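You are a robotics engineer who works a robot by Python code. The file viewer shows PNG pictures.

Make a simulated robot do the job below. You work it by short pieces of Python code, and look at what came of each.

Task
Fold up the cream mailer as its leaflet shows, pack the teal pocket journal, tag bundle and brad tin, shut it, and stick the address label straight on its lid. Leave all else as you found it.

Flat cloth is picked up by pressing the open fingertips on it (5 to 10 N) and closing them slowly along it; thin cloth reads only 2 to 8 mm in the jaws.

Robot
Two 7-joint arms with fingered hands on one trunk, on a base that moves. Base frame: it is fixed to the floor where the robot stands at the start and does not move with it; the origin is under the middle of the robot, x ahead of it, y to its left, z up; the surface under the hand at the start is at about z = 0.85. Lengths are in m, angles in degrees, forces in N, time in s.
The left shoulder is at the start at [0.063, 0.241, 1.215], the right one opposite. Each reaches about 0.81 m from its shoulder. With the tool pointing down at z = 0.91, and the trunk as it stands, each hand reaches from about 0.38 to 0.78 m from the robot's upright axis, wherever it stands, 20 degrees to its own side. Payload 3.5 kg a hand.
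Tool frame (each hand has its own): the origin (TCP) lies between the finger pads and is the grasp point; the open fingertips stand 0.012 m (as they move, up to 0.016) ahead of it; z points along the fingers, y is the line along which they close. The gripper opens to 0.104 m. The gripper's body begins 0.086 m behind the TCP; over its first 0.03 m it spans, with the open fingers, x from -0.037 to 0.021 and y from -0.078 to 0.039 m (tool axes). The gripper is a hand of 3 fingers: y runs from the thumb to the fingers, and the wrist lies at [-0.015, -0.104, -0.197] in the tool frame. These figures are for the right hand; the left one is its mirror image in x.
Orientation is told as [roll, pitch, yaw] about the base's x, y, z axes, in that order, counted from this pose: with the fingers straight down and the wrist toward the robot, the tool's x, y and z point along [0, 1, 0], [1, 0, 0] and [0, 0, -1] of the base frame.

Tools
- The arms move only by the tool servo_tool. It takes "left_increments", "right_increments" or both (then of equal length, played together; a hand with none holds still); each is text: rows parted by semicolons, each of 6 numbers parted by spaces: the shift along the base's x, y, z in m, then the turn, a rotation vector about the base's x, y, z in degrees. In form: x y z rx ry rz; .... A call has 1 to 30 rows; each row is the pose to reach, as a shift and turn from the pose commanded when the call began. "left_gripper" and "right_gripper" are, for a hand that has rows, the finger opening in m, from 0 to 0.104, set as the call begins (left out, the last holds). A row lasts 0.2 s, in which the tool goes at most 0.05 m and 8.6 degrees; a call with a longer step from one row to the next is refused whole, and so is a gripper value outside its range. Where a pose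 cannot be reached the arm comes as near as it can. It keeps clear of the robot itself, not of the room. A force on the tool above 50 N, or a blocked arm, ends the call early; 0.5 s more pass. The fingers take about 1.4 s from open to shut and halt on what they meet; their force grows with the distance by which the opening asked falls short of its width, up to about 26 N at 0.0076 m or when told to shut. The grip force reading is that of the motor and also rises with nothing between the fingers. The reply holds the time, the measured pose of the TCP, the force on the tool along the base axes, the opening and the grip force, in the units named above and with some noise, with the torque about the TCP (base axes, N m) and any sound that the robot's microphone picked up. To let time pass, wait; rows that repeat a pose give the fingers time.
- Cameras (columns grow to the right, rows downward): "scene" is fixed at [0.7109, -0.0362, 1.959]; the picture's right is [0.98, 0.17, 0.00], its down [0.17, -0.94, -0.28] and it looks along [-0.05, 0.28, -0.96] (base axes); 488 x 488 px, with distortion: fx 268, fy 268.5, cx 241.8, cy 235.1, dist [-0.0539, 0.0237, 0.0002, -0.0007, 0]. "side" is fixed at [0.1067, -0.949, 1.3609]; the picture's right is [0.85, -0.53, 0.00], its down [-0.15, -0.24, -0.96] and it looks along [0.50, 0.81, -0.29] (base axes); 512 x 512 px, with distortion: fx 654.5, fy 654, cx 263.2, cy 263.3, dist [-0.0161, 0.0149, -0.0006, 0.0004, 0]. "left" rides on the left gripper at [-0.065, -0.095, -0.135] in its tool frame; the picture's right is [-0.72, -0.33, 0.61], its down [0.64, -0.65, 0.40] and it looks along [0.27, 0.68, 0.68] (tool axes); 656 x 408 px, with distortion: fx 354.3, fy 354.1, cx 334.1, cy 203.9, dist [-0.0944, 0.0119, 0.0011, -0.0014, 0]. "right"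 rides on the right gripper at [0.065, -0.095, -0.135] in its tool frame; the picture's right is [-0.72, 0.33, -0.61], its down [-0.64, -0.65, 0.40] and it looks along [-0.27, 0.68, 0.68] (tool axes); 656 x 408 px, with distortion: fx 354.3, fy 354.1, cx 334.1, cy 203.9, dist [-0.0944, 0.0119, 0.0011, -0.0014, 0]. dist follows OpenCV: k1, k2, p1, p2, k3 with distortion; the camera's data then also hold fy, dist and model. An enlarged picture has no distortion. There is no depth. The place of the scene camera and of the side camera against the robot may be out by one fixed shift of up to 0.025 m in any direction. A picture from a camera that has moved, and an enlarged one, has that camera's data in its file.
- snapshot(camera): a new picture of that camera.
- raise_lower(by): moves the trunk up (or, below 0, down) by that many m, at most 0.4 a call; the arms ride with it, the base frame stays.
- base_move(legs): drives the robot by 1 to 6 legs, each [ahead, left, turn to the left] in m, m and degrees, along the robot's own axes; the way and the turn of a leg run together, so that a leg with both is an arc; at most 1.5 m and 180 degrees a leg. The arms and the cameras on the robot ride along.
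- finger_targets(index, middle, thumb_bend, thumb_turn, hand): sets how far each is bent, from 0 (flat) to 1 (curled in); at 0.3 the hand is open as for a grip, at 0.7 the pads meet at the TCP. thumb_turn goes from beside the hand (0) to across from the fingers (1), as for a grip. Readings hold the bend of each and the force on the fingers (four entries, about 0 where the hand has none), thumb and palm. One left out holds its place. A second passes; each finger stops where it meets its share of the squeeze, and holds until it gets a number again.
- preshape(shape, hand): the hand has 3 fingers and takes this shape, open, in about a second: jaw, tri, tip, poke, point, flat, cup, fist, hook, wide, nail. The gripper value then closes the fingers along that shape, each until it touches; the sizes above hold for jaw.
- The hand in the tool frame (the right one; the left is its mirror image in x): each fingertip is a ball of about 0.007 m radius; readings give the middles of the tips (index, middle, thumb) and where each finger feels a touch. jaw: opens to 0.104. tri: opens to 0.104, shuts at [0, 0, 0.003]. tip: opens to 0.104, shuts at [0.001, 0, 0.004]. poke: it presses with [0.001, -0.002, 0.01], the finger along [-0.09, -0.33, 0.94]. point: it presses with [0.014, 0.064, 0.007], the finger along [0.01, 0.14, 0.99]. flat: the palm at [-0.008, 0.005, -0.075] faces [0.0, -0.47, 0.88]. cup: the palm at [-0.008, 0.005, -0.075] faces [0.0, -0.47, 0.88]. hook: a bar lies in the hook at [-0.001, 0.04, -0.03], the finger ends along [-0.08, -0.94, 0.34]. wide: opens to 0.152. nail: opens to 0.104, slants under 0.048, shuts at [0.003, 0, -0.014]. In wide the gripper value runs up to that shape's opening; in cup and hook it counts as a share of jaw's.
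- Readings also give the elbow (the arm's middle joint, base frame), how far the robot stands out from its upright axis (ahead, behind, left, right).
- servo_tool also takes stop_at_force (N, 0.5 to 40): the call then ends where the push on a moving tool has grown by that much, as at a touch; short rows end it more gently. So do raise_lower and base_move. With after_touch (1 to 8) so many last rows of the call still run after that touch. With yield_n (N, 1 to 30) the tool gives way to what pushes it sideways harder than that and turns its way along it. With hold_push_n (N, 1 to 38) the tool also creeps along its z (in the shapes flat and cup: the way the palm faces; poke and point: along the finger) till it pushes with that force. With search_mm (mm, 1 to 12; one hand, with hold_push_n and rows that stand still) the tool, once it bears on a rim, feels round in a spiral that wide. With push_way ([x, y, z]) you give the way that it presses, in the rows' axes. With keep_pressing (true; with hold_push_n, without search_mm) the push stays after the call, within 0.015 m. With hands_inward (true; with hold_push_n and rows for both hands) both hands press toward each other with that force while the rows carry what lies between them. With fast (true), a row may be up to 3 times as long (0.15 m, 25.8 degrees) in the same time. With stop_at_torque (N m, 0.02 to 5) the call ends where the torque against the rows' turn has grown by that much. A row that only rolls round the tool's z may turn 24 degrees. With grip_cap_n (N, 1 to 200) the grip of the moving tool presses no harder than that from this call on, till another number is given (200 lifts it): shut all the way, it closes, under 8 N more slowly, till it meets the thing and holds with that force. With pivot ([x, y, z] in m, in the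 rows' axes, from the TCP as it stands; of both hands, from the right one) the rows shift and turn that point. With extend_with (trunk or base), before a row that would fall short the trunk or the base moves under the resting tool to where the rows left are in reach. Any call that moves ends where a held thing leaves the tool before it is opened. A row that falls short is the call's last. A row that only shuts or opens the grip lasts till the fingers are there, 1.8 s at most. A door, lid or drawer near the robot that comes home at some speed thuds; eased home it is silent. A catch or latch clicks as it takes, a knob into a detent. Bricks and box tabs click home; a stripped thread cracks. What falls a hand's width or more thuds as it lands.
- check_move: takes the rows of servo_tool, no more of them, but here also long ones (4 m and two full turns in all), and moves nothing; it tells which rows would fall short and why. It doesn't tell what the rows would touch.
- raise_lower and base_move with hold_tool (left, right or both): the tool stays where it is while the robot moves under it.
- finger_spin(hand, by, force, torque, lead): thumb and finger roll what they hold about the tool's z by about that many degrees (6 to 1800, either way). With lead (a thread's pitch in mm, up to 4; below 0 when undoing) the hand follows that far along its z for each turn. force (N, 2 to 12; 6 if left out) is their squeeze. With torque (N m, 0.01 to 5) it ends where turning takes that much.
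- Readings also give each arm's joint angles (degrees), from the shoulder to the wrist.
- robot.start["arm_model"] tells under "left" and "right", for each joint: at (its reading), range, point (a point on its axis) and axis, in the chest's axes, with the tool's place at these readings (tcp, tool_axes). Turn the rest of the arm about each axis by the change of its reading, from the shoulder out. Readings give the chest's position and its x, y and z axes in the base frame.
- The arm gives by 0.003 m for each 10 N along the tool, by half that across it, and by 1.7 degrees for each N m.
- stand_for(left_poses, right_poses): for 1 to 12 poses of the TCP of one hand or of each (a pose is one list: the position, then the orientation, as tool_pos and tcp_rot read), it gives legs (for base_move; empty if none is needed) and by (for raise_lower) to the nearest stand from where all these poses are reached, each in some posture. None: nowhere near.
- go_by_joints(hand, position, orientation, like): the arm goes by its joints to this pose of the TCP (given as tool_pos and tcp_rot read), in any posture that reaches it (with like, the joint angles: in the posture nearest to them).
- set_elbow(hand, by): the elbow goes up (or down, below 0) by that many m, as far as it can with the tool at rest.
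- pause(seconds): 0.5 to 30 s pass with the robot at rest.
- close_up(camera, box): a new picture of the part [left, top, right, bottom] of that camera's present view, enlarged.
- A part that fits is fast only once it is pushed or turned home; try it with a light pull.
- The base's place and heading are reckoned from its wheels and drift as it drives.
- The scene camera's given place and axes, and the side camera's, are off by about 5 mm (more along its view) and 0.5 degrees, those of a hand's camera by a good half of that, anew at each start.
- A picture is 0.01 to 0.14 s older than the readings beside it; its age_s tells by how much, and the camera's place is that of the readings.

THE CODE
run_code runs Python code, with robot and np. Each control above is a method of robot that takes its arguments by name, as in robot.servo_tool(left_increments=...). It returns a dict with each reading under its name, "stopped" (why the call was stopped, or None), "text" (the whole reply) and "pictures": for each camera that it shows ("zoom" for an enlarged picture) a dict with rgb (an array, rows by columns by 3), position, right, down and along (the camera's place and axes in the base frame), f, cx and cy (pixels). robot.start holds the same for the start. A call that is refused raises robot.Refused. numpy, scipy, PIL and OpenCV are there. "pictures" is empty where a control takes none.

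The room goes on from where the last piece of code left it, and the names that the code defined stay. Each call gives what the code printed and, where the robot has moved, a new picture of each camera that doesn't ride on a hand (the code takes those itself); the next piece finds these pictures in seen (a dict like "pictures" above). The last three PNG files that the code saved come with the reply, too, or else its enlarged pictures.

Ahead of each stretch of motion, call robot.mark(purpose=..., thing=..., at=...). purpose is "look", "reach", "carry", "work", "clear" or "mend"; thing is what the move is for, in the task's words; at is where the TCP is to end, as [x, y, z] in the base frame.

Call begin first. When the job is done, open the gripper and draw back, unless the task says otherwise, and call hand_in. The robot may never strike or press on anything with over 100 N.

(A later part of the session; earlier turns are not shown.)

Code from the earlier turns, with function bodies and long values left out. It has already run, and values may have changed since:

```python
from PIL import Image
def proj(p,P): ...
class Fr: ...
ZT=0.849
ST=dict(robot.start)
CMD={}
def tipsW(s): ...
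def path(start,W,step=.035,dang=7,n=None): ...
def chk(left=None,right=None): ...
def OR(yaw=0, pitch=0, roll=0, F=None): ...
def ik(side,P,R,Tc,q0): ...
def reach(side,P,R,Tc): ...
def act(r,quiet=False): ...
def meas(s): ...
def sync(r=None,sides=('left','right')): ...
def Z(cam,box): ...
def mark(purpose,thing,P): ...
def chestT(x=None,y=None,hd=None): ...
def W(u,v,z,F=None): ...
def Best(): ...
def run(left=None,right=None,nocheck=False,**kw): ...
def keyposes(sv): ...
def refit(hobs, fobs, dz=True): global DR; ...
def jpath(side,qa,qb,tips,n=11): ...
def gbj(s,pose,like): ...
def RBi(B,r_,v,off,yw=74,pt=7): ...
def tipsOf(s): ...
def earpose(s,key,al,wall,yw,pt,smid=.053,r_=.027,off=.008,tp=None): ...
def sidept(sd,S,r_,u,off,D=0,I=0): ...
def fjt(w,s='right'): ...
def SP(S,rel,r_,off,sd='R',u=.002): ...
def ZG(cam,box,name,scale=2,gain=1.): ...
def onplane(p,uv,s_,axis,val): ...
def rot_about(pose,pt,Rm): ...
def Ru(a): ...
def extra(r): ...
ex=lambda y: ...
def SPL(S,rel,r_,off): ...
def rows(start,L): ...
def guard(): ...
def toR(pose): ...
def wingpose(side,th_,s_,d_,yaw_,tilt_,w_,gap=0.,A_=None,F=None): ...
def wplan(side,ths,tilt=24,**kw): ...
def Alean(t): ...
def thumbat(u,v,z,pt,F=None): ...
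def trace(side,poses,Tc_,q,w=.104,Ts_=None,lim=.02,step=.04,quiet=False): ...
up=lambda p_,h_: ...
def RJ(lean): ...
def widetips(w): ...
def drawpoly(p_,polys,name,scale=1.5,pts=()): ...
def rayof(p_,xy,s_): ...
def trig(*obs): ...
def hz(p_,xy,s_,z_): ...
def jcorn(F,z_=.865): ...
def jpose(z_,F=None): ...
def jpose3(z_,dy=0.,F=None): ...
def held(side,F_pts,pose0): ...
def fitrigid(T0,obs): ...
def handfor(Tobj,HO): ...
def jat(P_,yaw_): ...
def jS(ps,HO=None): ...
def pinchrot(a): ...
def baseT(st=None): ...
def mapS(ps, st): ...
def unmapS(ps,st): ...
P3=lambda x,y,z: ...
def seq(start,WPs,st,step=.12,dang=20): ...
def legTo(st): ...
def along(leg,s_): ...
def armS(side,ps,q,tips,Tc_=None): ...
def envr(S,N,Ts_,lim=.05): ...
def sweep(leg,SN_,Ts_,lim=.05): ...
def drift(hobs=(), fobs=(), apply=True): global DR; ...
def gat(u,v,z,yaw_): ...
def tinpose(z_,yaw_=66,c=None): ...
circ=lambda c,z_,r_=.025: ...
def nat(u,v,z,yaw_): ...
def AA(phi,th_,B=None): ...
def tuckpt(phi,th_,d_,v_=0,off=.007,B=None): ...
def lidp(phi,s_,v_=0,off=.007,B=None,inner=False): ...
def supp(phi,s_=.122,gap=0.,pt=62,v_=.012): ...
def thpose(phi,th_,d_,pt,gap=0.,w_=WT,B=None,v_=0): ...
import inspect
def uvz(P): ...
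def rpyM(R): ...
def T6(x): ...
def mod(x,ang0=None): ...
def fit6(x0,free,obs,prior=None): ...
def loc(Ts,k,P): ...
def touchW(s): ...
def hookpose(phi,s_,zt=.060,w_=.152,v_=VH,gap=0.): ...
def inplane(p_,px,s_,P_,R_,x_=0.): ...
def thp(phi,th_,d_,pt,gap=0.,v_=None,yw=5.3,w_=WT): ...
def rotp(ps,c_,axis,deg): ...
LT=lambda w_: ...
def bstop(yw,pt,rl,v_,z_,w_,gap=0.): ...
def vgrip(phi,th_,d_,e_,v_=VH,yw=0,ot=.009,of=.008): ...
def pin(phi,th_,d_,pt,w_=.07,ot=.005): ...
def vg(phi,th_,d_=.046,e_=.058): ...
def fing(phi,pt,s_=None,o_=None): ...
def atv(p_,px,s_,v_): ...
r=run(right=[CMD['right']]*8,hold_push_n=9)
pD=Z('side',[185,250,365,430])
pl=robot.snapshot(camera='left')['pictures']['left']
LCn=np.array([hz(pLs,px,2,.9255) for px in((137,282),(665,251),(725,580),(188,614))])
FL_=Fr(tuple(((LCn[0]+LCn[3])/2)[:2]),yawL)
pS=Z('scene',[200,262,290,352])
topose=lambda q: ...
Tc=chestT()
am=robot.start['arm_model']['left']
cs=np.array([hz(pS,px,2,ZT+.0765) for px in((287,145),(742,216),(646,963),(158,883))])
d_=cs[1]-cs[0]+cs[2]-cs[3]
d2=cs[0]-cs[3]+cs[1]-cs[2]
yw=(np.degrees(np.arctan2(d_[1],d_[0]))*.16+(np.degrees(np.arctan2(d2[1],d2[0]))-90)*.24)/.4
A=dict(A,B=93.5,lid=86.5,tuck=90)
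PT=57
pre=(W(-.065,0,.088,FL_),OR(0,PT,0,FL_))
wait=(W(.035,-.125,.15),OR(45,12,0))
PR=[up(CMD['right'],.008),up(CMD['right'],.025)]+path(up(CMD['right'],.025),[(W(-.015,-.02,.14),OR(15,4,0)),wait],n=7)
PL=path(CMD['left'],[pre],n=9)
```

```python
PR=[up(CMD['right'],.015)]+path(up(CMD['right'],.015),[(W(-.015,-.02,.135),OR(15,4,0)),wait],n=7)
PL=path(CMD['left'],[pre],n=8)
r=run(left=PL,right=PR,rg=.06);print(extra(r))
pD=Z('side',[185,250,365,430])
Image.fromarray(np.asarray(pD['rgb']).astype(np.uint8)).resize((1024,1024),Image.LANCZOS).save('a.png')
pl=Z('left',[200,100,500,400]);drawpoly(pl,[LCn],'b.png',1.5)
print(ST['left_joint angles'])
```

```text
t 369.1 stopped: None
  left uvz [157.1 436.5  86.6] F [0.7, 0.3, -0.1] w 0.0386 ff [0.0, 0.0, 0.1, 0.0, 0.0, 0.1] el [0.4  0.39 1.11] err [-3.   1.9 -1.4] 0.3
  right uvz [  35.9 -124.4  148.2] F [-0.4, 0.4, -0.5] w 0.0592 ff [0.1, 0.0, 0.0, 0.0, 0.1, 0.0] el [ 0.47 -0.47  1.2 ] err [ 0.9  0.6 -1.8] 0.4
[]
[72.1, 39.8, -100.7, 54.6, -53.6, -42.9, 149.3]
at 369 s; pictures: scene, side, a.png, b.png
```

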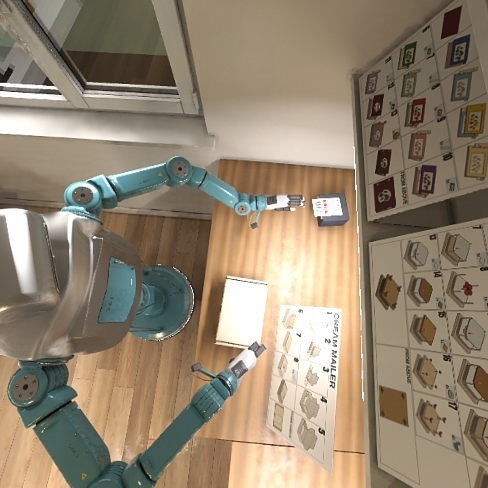

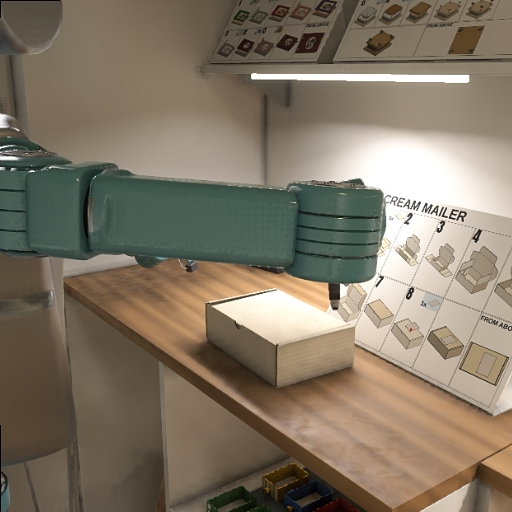

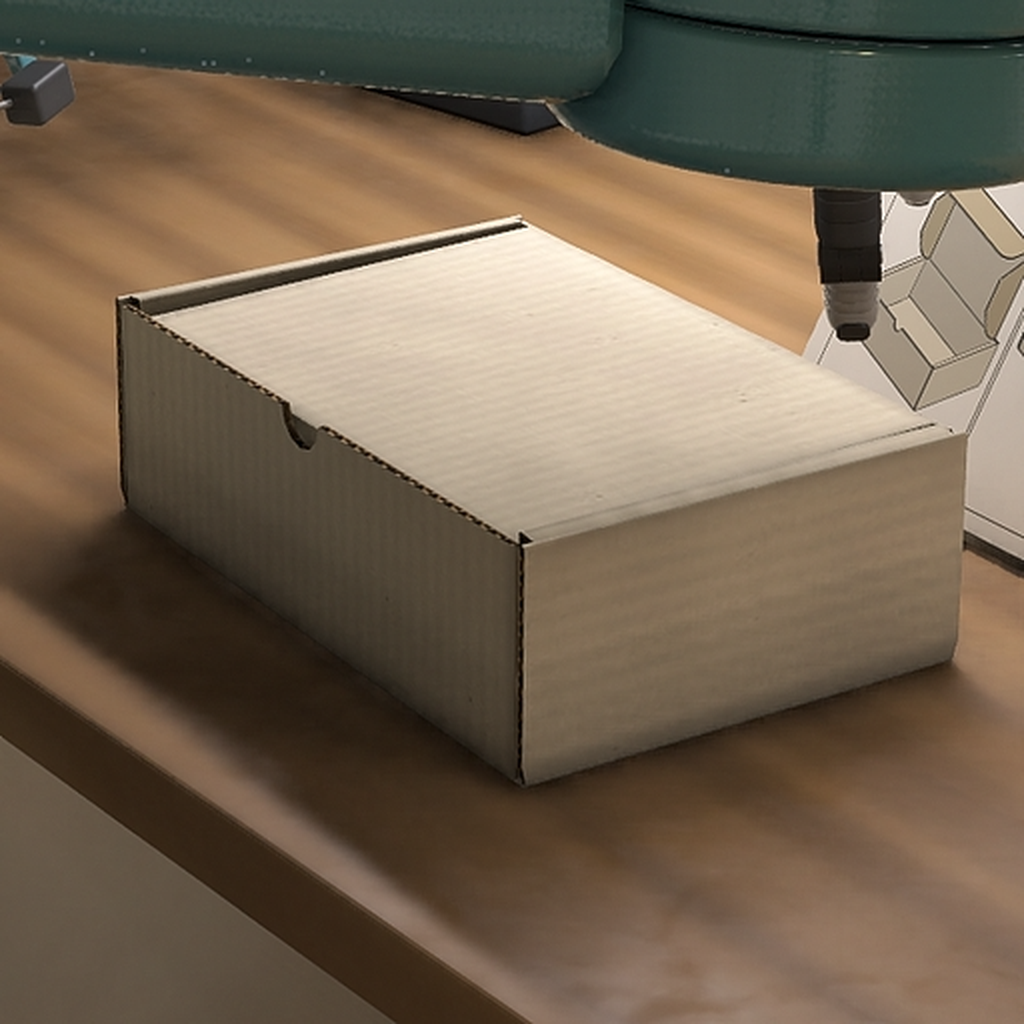

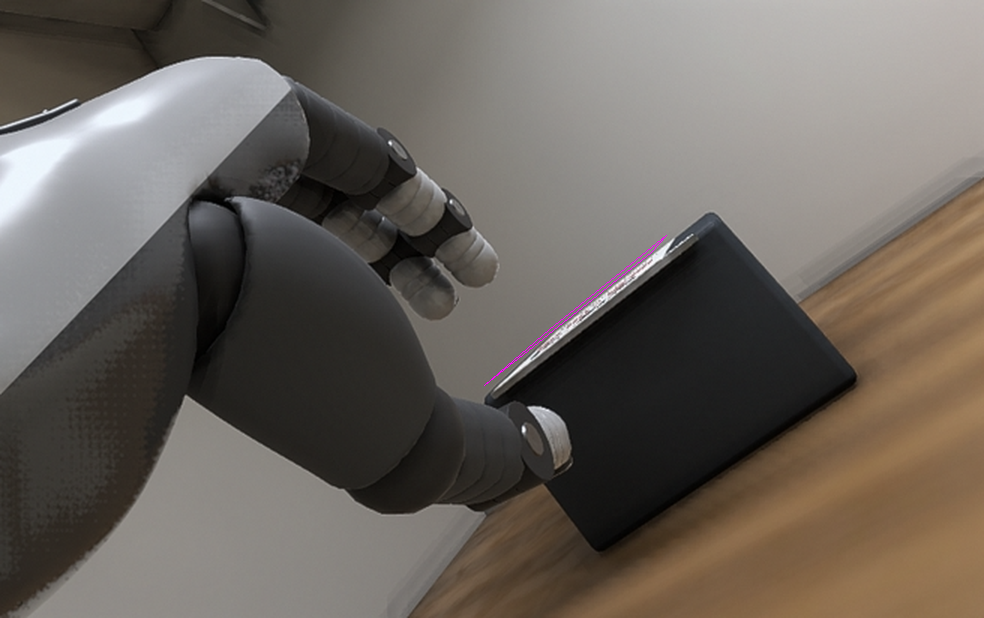

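```python
r=act(robot.raise_lower(by=-.11,hold_tool='both'));print(extra(r))
sync()
print(ST['left_joint angles'],ST['right_joint angles'],ST['chest position'],ST['stands out'])
pl=robot.snapshot(camera='left')['pictures']['left']
pl0=Z('left',[0,0,656,408]);q=proj(pl0,LCn);print(q)
c=q.mean(0);pl=Z('left',[c[0]-90,c[1]-70,c[0]+90,c[1]+70]);drawpoly(pl,[LCn],'b.png',2)
pLs=Z('scene',[290,180,350,240]);drawpoly(pLs,[LCn],'a.png',2,pts=tipsW('left'))
```

```text
t 371.4 stopped: None
  left uvz [158.4 435.8  89.4] F [-1.0, -1.0, -0.4] w 0.0386 ff [0.1, 0.0, 0.0, 0.0, 0.0, 0.1] el [0.39 0.45 1.06] err [-1.7  1.3  1.4] 0.4
  right uvz [  35.9 -124.7  148.6] F [-0.7, 0.0, -0.4] w 0.0592 ff [0.0, 0.0, 0.1, 0.1, 0.0, 0.0] el [ 0.49 -0.49  1.13] err [ 0.9  0.3 -1.4] 0.1
[]
[88.9, 56.5, -98.5, 84.9, -35.5, -44.5, 125.1] [108.7, 55.6, -85.8, 109.3, 82.6, -50.4, 18.4] [0.2326, -0.0382, 1.1097] [0.771, 0.24, 0.542, 0.539]
[[346.9488 287.9327]
 [376.6525 262.2251]
 [429.6382 220.2686]
 [422.6549 228.1743]]
at 371 s; pictures: scene, side, b.png, a.png
```

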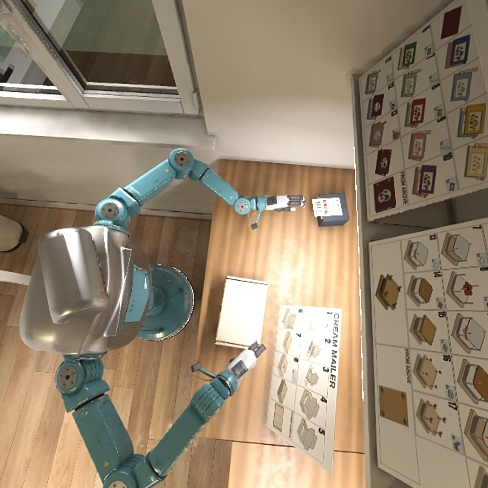

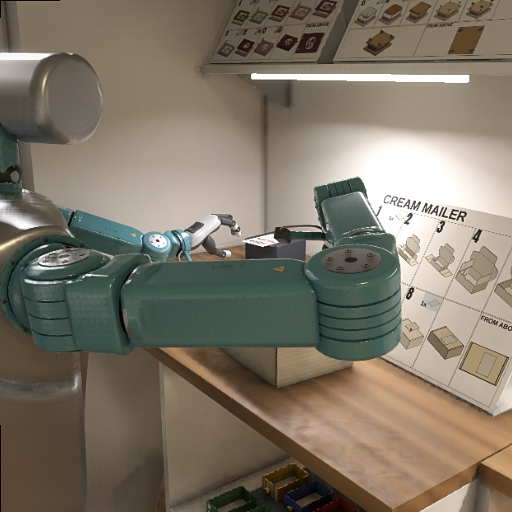

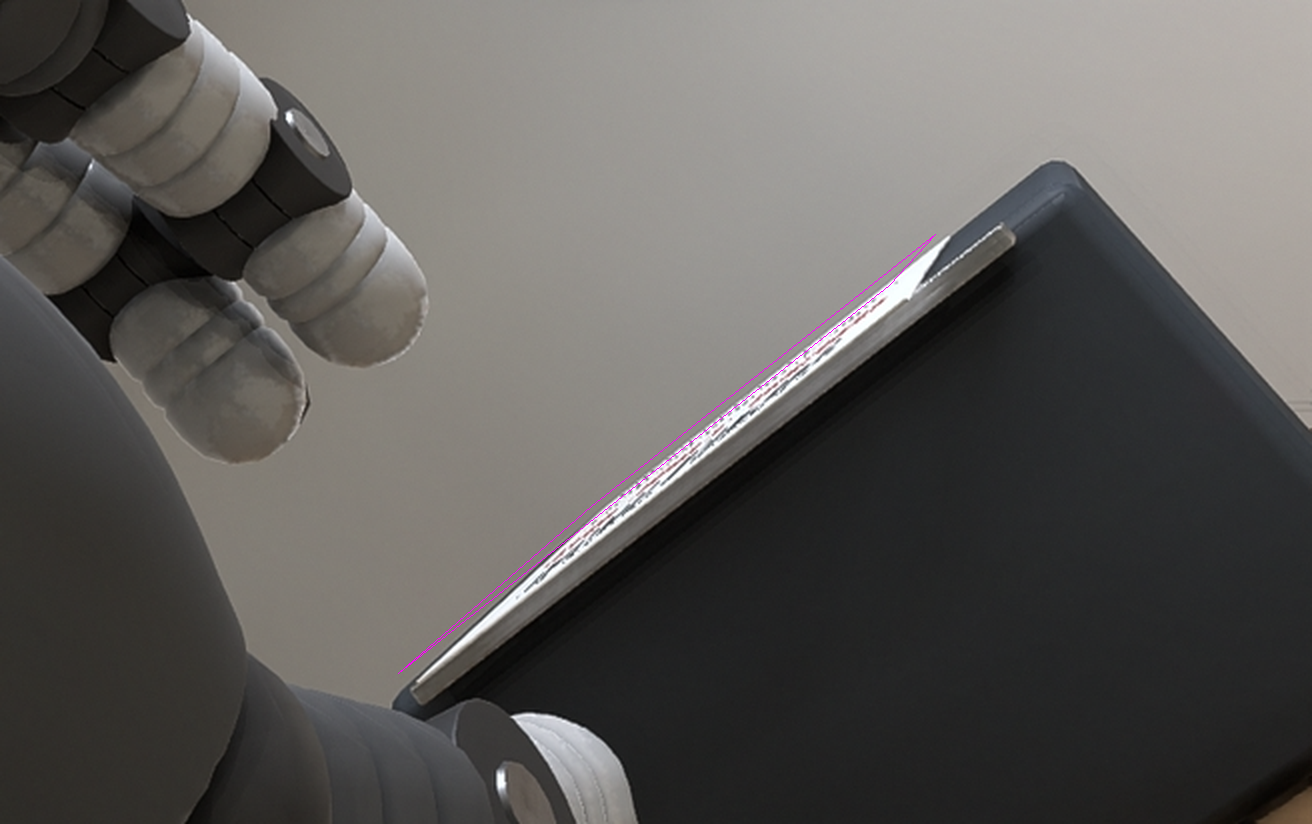

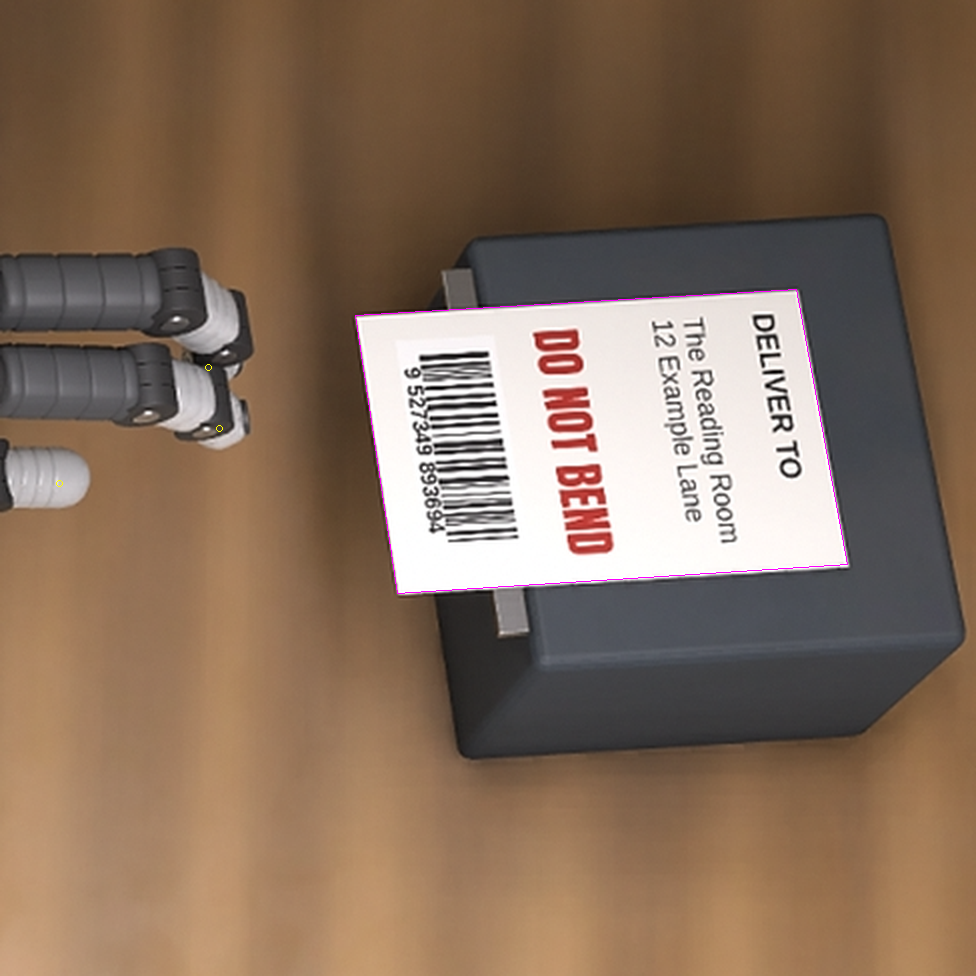

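```python
a1=trig((pl,(417,682),2),(pLs,(356,316),2));a2=trig((pl,(909,300),2),(pLs,(398,594),2));a3=trig((pl,(949,236),2),(pLs,(847,566),2));a4=trig((pl,(1016,238),2),(pLs,(499,636),2))
print(a1,a2,a3,a4)
P_,R_=meas('left')
print('cam',uvz(np.array(pl['position'])))
for t,px in zip(tipsW('left'),[None]*3): print((proj(pl,t)[0]+.5)*2-.5)
pd=Z('side',[200,200,300,280]);drawpoly(pd,[LCn],'a.png',2,pts=tipsW('left'))
drawpoly(pl,[[a1[0],a2[0],a3[0]]],'b.png',2,pts=tipsW('left'))
```

```text
(array([0.9093, 0.4706, 0.9235]), [0.8, 0.8]) (array([0.9272, 0.3966, 0.9231]), [0.6, 0.6]) (array([1.0382, 0.4234, 0.9242]), [0.9, 0.9]) (array([0.954 , 0.3907, 0.9205]), [0.8, 0.8])
cam [  4.9 336.1  80.6]
[354.7149 273.5549]
[232.2019 365.7959]
[531.1594 784.21  ]
at 371 s; pictures: a.png, b.png
```

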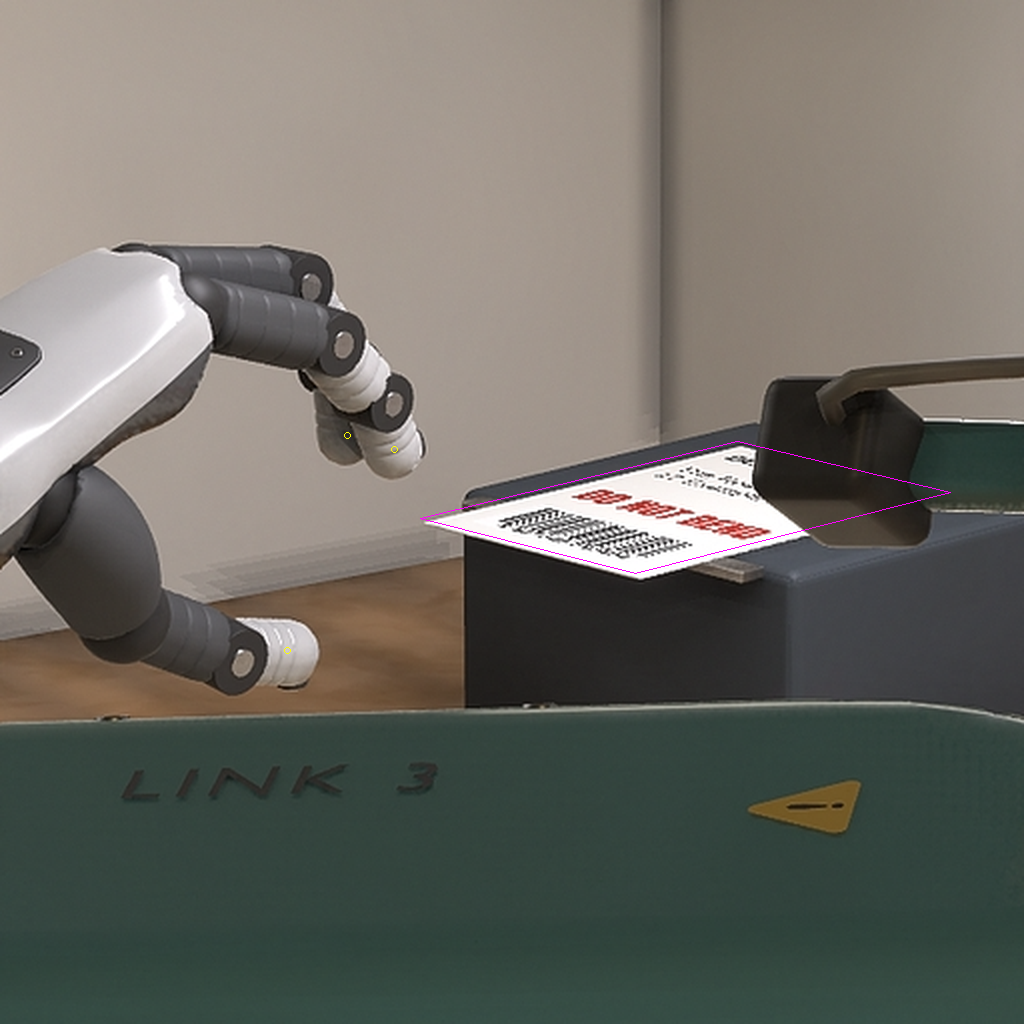

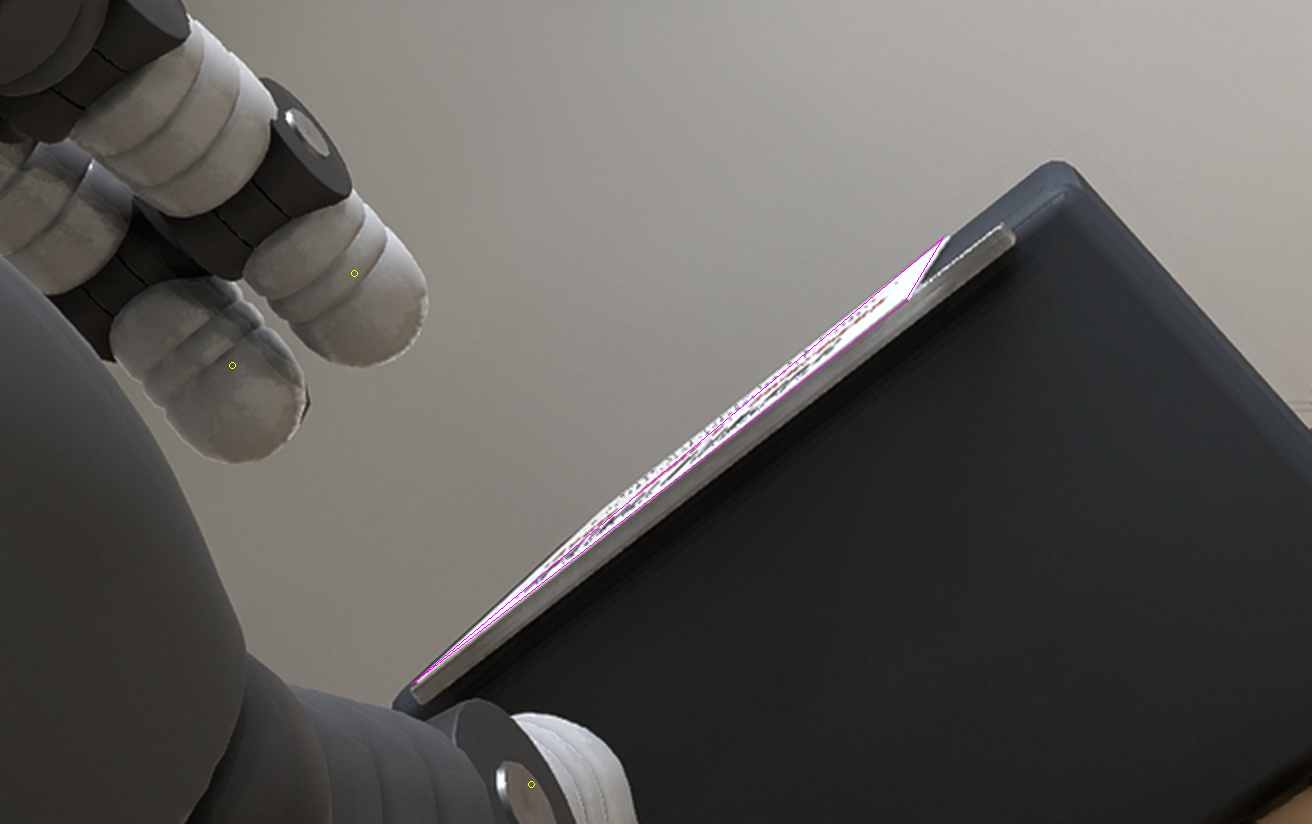

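```python
fc=(a1[0]+a2[0])/2;FL_=Fr(tuple(fc[:2]),13.8)
LCn=LCn+[.0007,0,-.002]
pick=(W(.0135,0,.0775,FL_),OR(0,60,0,FL_))
PL=path(CMD['left'],[(W(-.025,0,.079,FL_),OR(0,60,0,FL_)),pick],n=5)
print(chk(left=PL)[:60])
mark('reach','address label',pick[0])
r=run(left=PL,lg=.028);print(extra(r))
def lz(P): q=FL_.l(P);return (np.array([q[0],q[1],P[2]-ZT])*1000).round(1)
print([lz(t) for t in tipsW('left')],ST['left_joint angles'])
pd=Z('side',[215,205,295,275]);drawpoly(pd,[LCn],'a.png',2,pts=tipsW('left'))
pl=Z('left',[230,130,470,330]);drawpoly(pl,[LCn],'b.png',2)
pLs=Z('scene',[295,180,350,235]);drawpoly(pLs,[LCn],'c.png',1.5,pts=tipsW('left'))
```

```text
every row is in reach
left fingertips at the last pose, as n
t 373.0 stopped: None
  left uvz [236.7 452.7  75.9] F [0.1, 0.6, -0.2] w 0.0275 ff [0.0, 0.0, 0.0, 0.1, 0.1, 0.0] el [0.45 0.39 1.03] err [-0.7  0.7 -1.6] 0.7
  right uvz [  35.9 -124.4  148.4] F [0.5, -0.8, -0.4] w 0.0592 ff [0.0, 0.0, 0.0, 0.0, 0.0, 0.1] el [ 0.49 -0.49  1.13] err [-0.   0.3 -0.2] 0.1
[]
[array([27.5, -4.8, 91.6]), array([27.7, 12.2, 91.3]), array([ 4.5,  1.2, 55.6])] [85.4, 39.4, -93.7, 51.4, -51.9, -32.8, 143.1]
at 373 s; pictures: scene, side, a.png, b.png, c.png
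```

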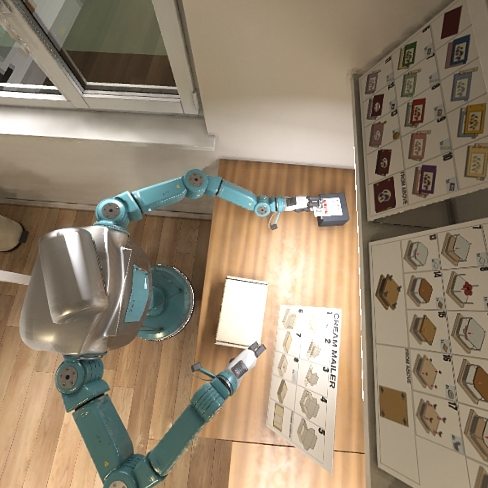

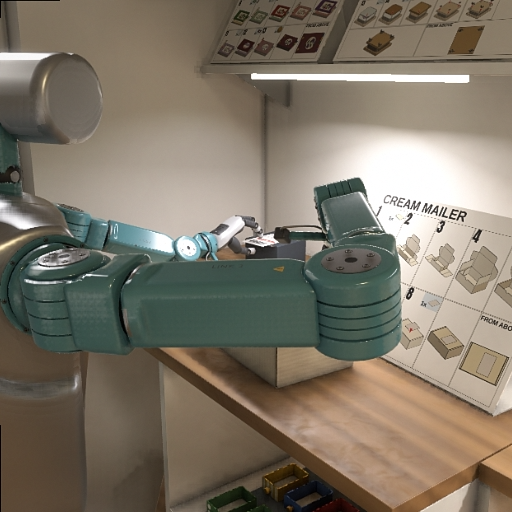

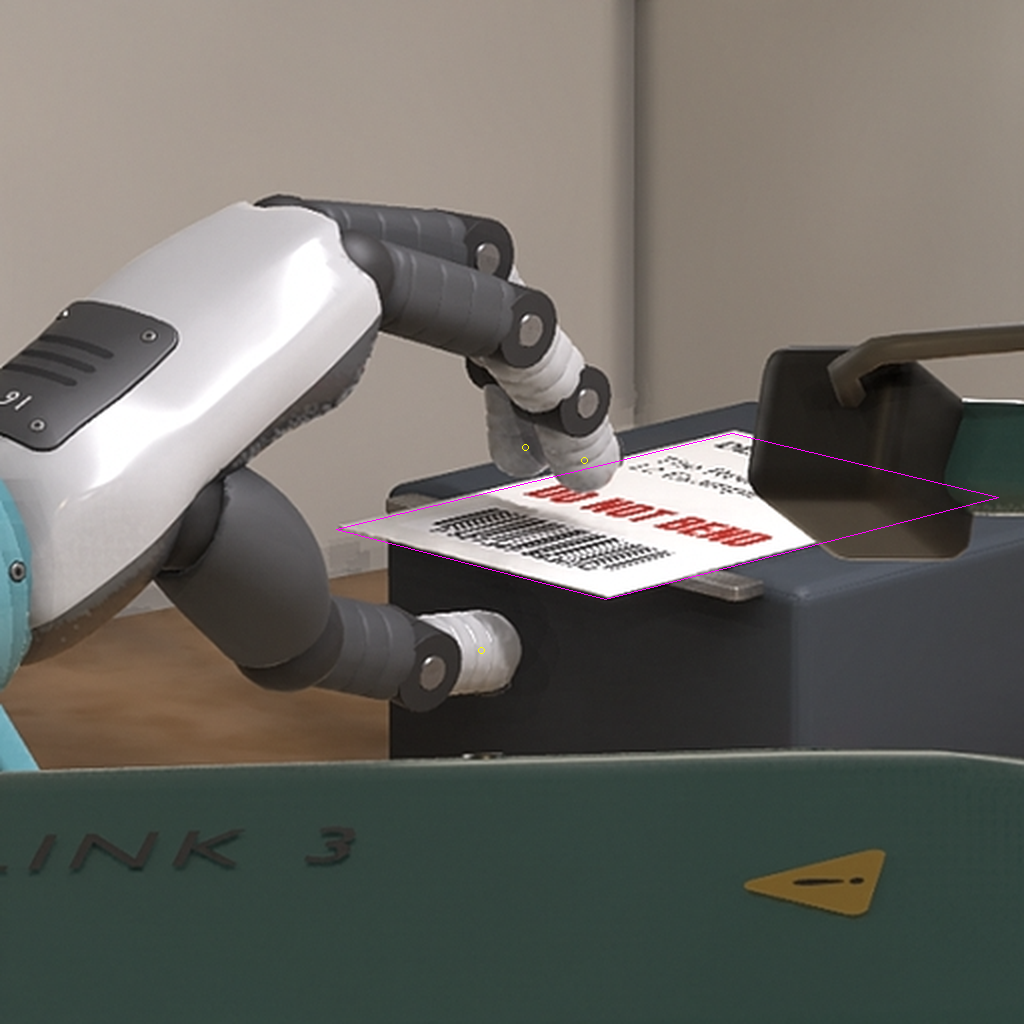

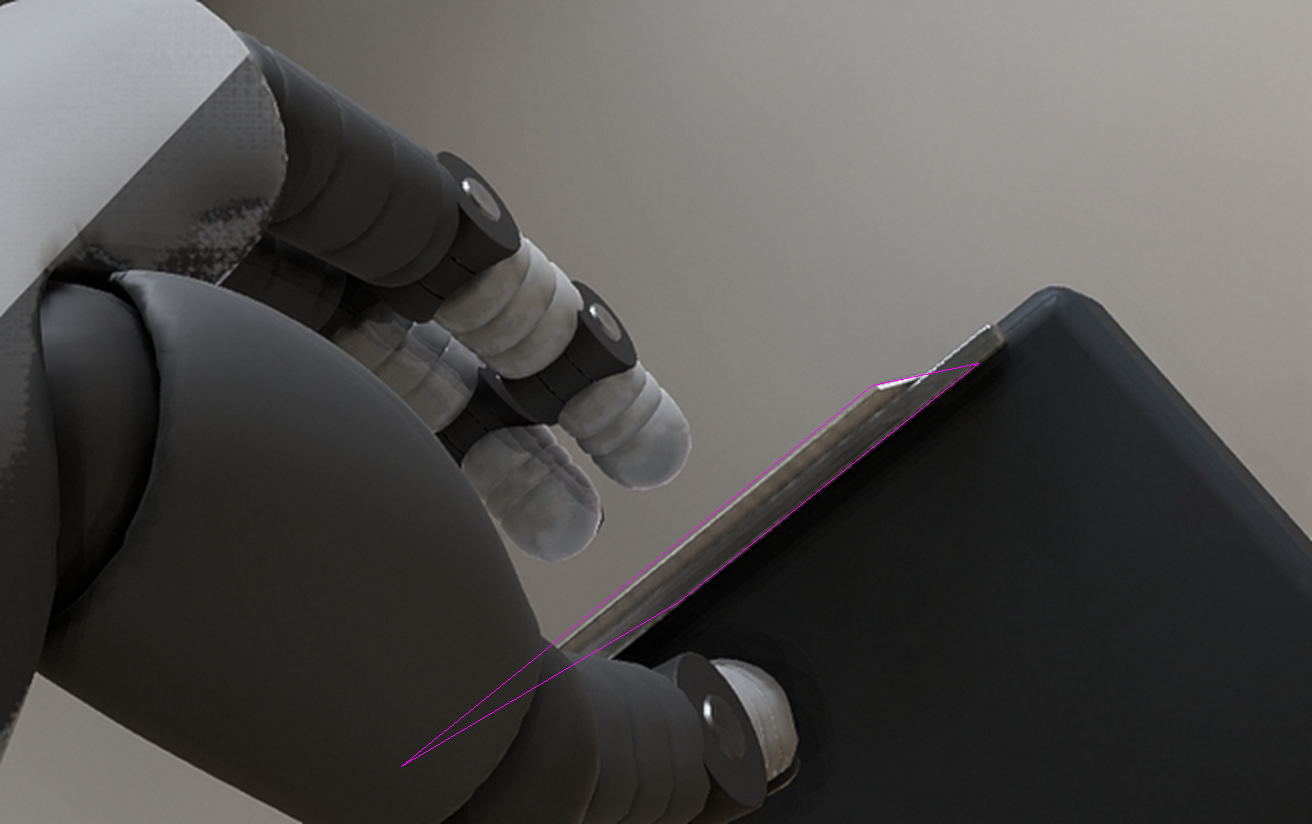

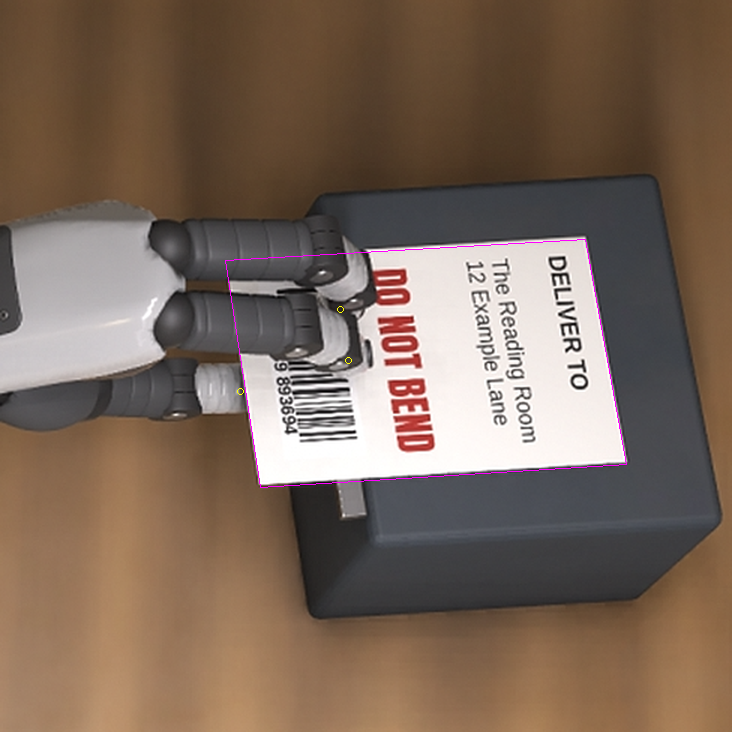

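```python
pk2=up(CMD['left'],.002)
r=run(left=[pk2]*4,lg=0.,grip_cap_n=8);print(extra(r),ST['left_grasp_force'])
print([lz(t) for t in tipsW('left')],ST['left_fingertips'])
pd=Z('side',[215,205,295,275]);drawpoly(pd,[LCn],'a.png',2,pts=tipsW('left'))
pl=Z('left',[230,130,470,330]);drawpoly(pl,[LCn],'b.png',2)
pLs=Z('scene',[295,180,350,235]);drawpoly(pLs,[LCn],'c.png',1.5,pts=tipsW('left'))
```

```text
t 374.3 stopped: None
   left_mean force [-0.06, 0.05, 0.2]
   left_touch [[-0.0067, 0.0006, 0.0068], [0.0115, 0.0022, 0.0091], [0.0, -0.01, -0.0103]]
   right_mean force [0.06, -0.06, 0.02]
  left uvz [236.  451.8  77. ] F [1.1, 0.2, 1.3] w 0.0009 ff [1.2, 1.5, 0.1, 0.0, 1.4, 0.0] el [0.45 0.39 1.03] err [-1.4 -0.2 -2.5] 0.5
  right uvz [  36.1 -124.7  148.1] F [-0.8, -0.5, 0.1] w 0.0592 ff [0.0, 0.1, 0.0, 0.0, 0.0, 0.0] el [ 0.49 -0.49  1.13] err [ 0.2  0.  -0.5] 0.1
[] 5.1
[array([18. , -6.2, 79.9]), array([19.2, 11.8, 80.6]), array([ 8.6,  0.2, 66.2])] [[-0.0063, 0.0055, 0.0037], [0.0117, 0.0067, 0.0043], [0.0001, -0.0111, 0.0025]]
at 374 s; pictures: scene, side, a.png, b.png, c.png
```

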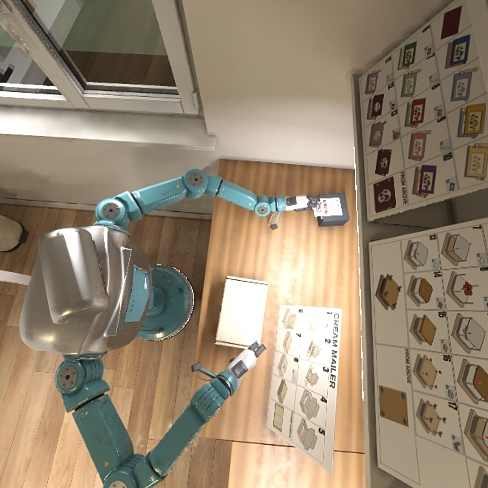

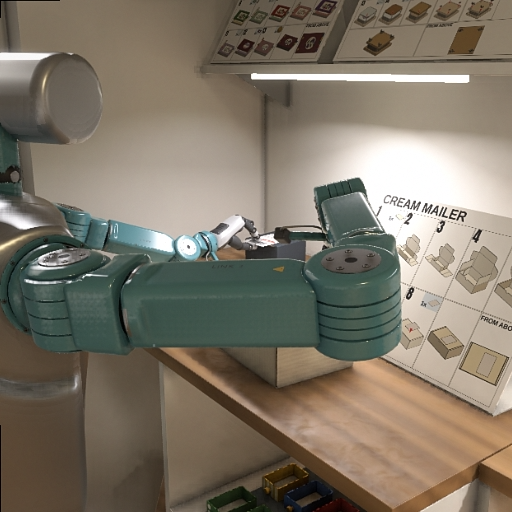

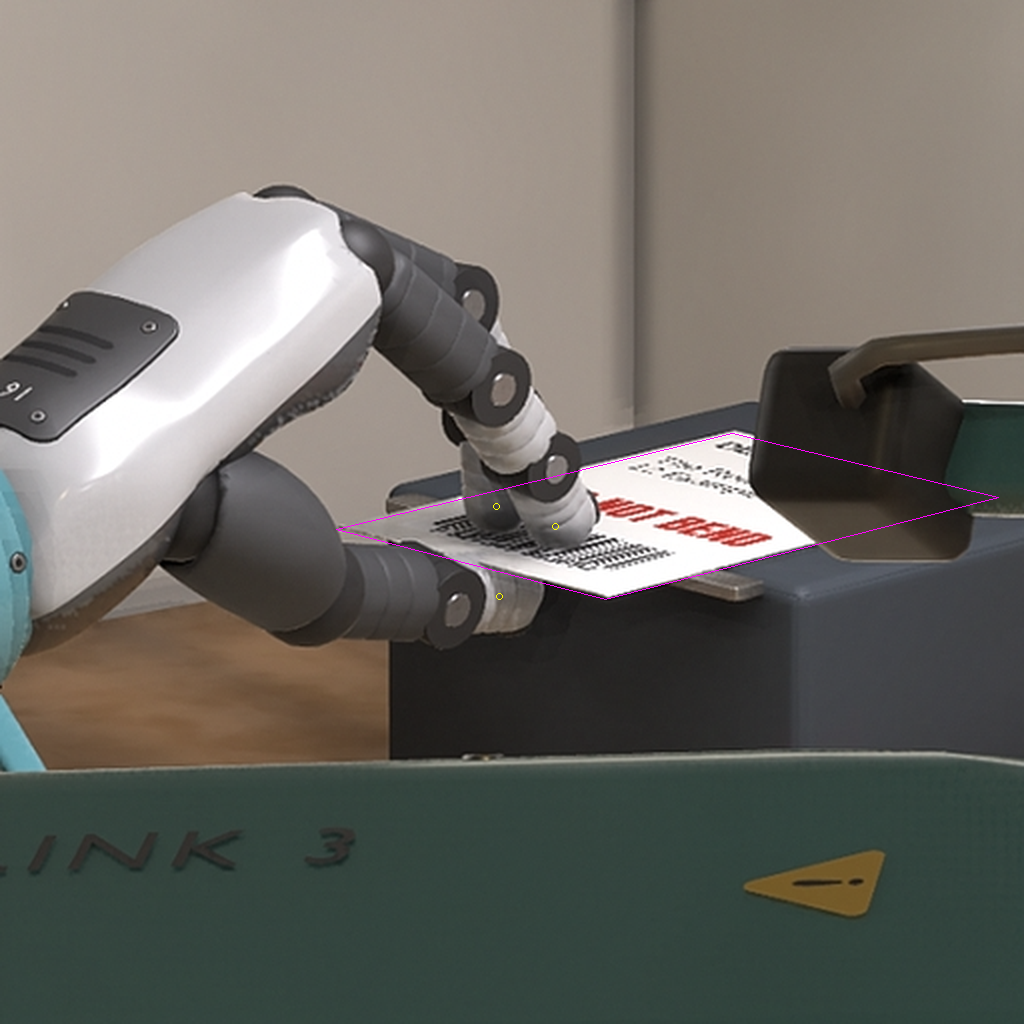

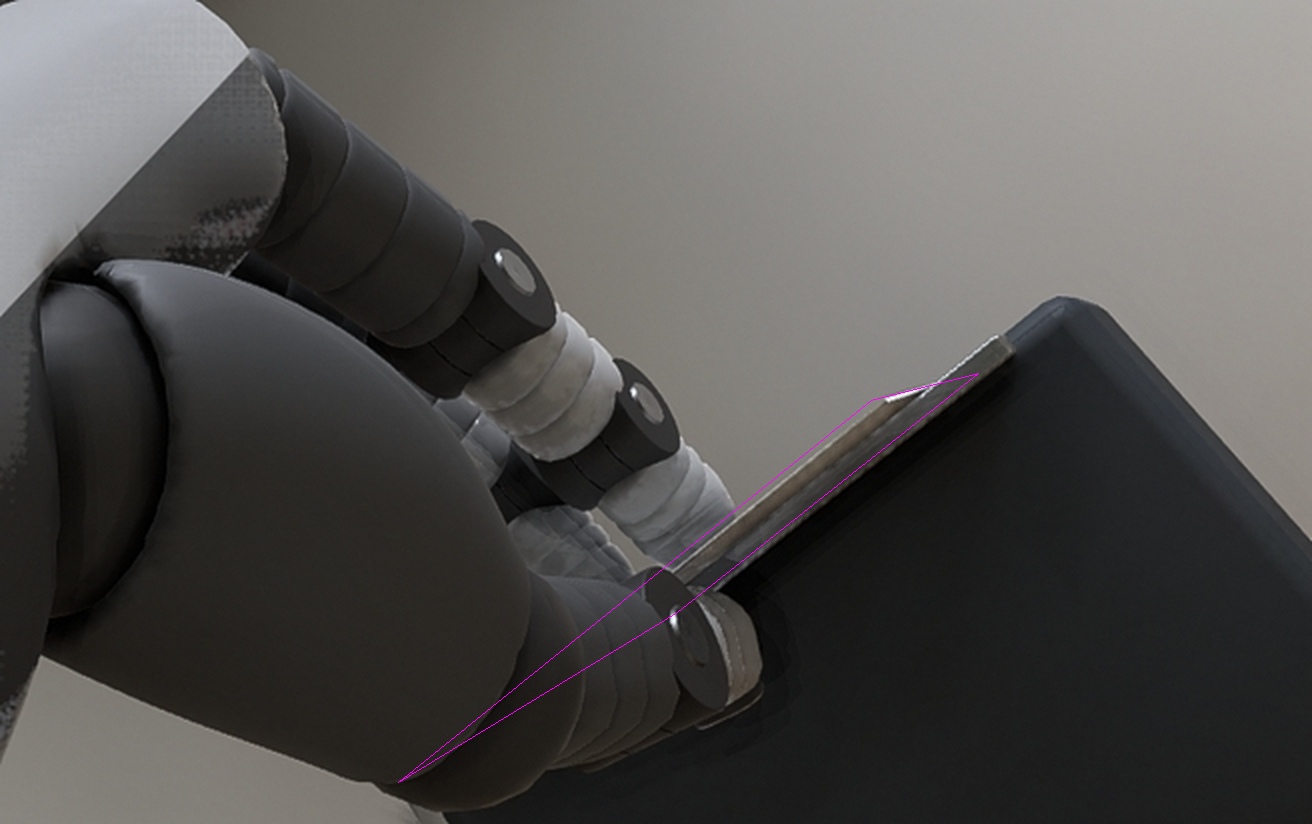

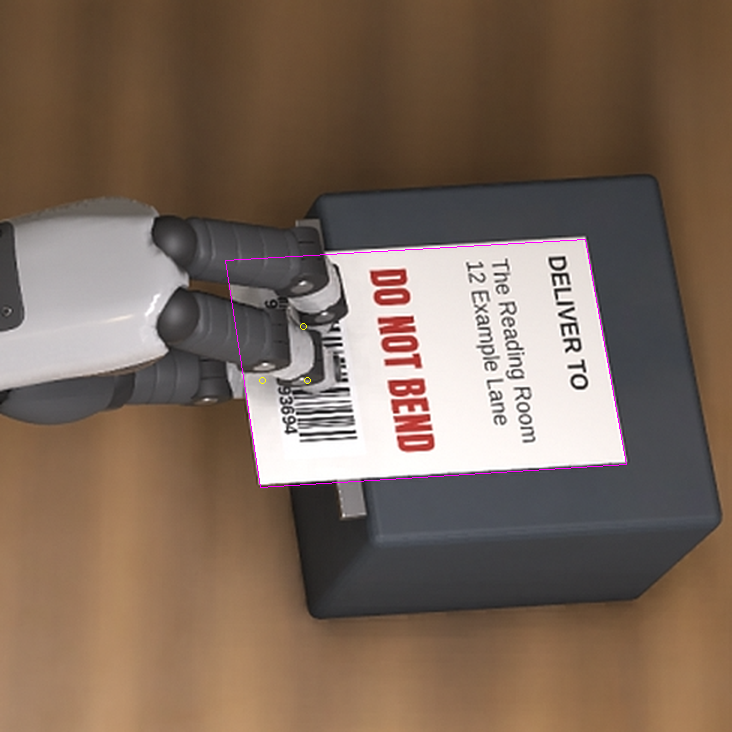

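```python
eL=W(1,0,0,FL_)-W(0,0,0,FL_)
c0=CMD['left']
PL=[(c0[0]+[0,0,h_]-eL*b_,c0[1]) for h_,b_ in((.003,0),(.006,.0005),(.010,.001),(.015,.002))]
mark('work','address label',PL[-1][0])
r=run(left=PL,stop_at_force=10);print(extra(r),ST['left_grasp_force'])
print([lz(t) for t in tipsW('left')],ST['left_fingertips'])
pd=Z('side',[215,205,295,275]);drawpoly(pd,[LCn],'a.png',2,pts=tipsW('left'))
pl=Z('left',[230,130,470,330]);drawpoly(pl,[LCn],'b.png',2)
pLs=Z('scene',[295,180,350,235]);drawpoly(pLs,[LCn],'c.png',1.5,pts=tipsW('left'))
```

```text
t 375.4 stopped: None
   left_touch [[-0.0073, -0.0001, 0.0063], [0.0108, 0.0001, 0.0058], [-0.0003, -0.0038, -0.0032]]
  left uvz [235.5 451.2  92.1] F [0.8, 0.1, 0.4] w 0.0014 ff [5.0, 1.1, 0.1, 0.0, 5.6, 0.0] el [0.45 0.4  1.04] err [ 0.  -0.4 -2.4] 0.4
  right uvz [  36.1 -124.6  148. ] F [0.0, 0.1, 0.3] w 0.0592 ff [0.0, 0.0, 0.1, 0.0, 0.0, 0.0] el [ 0.49 -0.49  1.13] err [ 0.2  0.1 -0.6] 0.1
[] 8.2
[array([17.3, -8.1, 94.3]), array([17.4, 11.2, 96.1]), array([ 9.3, -1.3, 83.9])] [[-0.0077, 0.0048, 0.004], [0.0116, 0.0065, 0.0031], [-0.0009, -0.0081, 0.0023]]
at 375 s; pictures: scene, side, a.png, b.png, c.png
```

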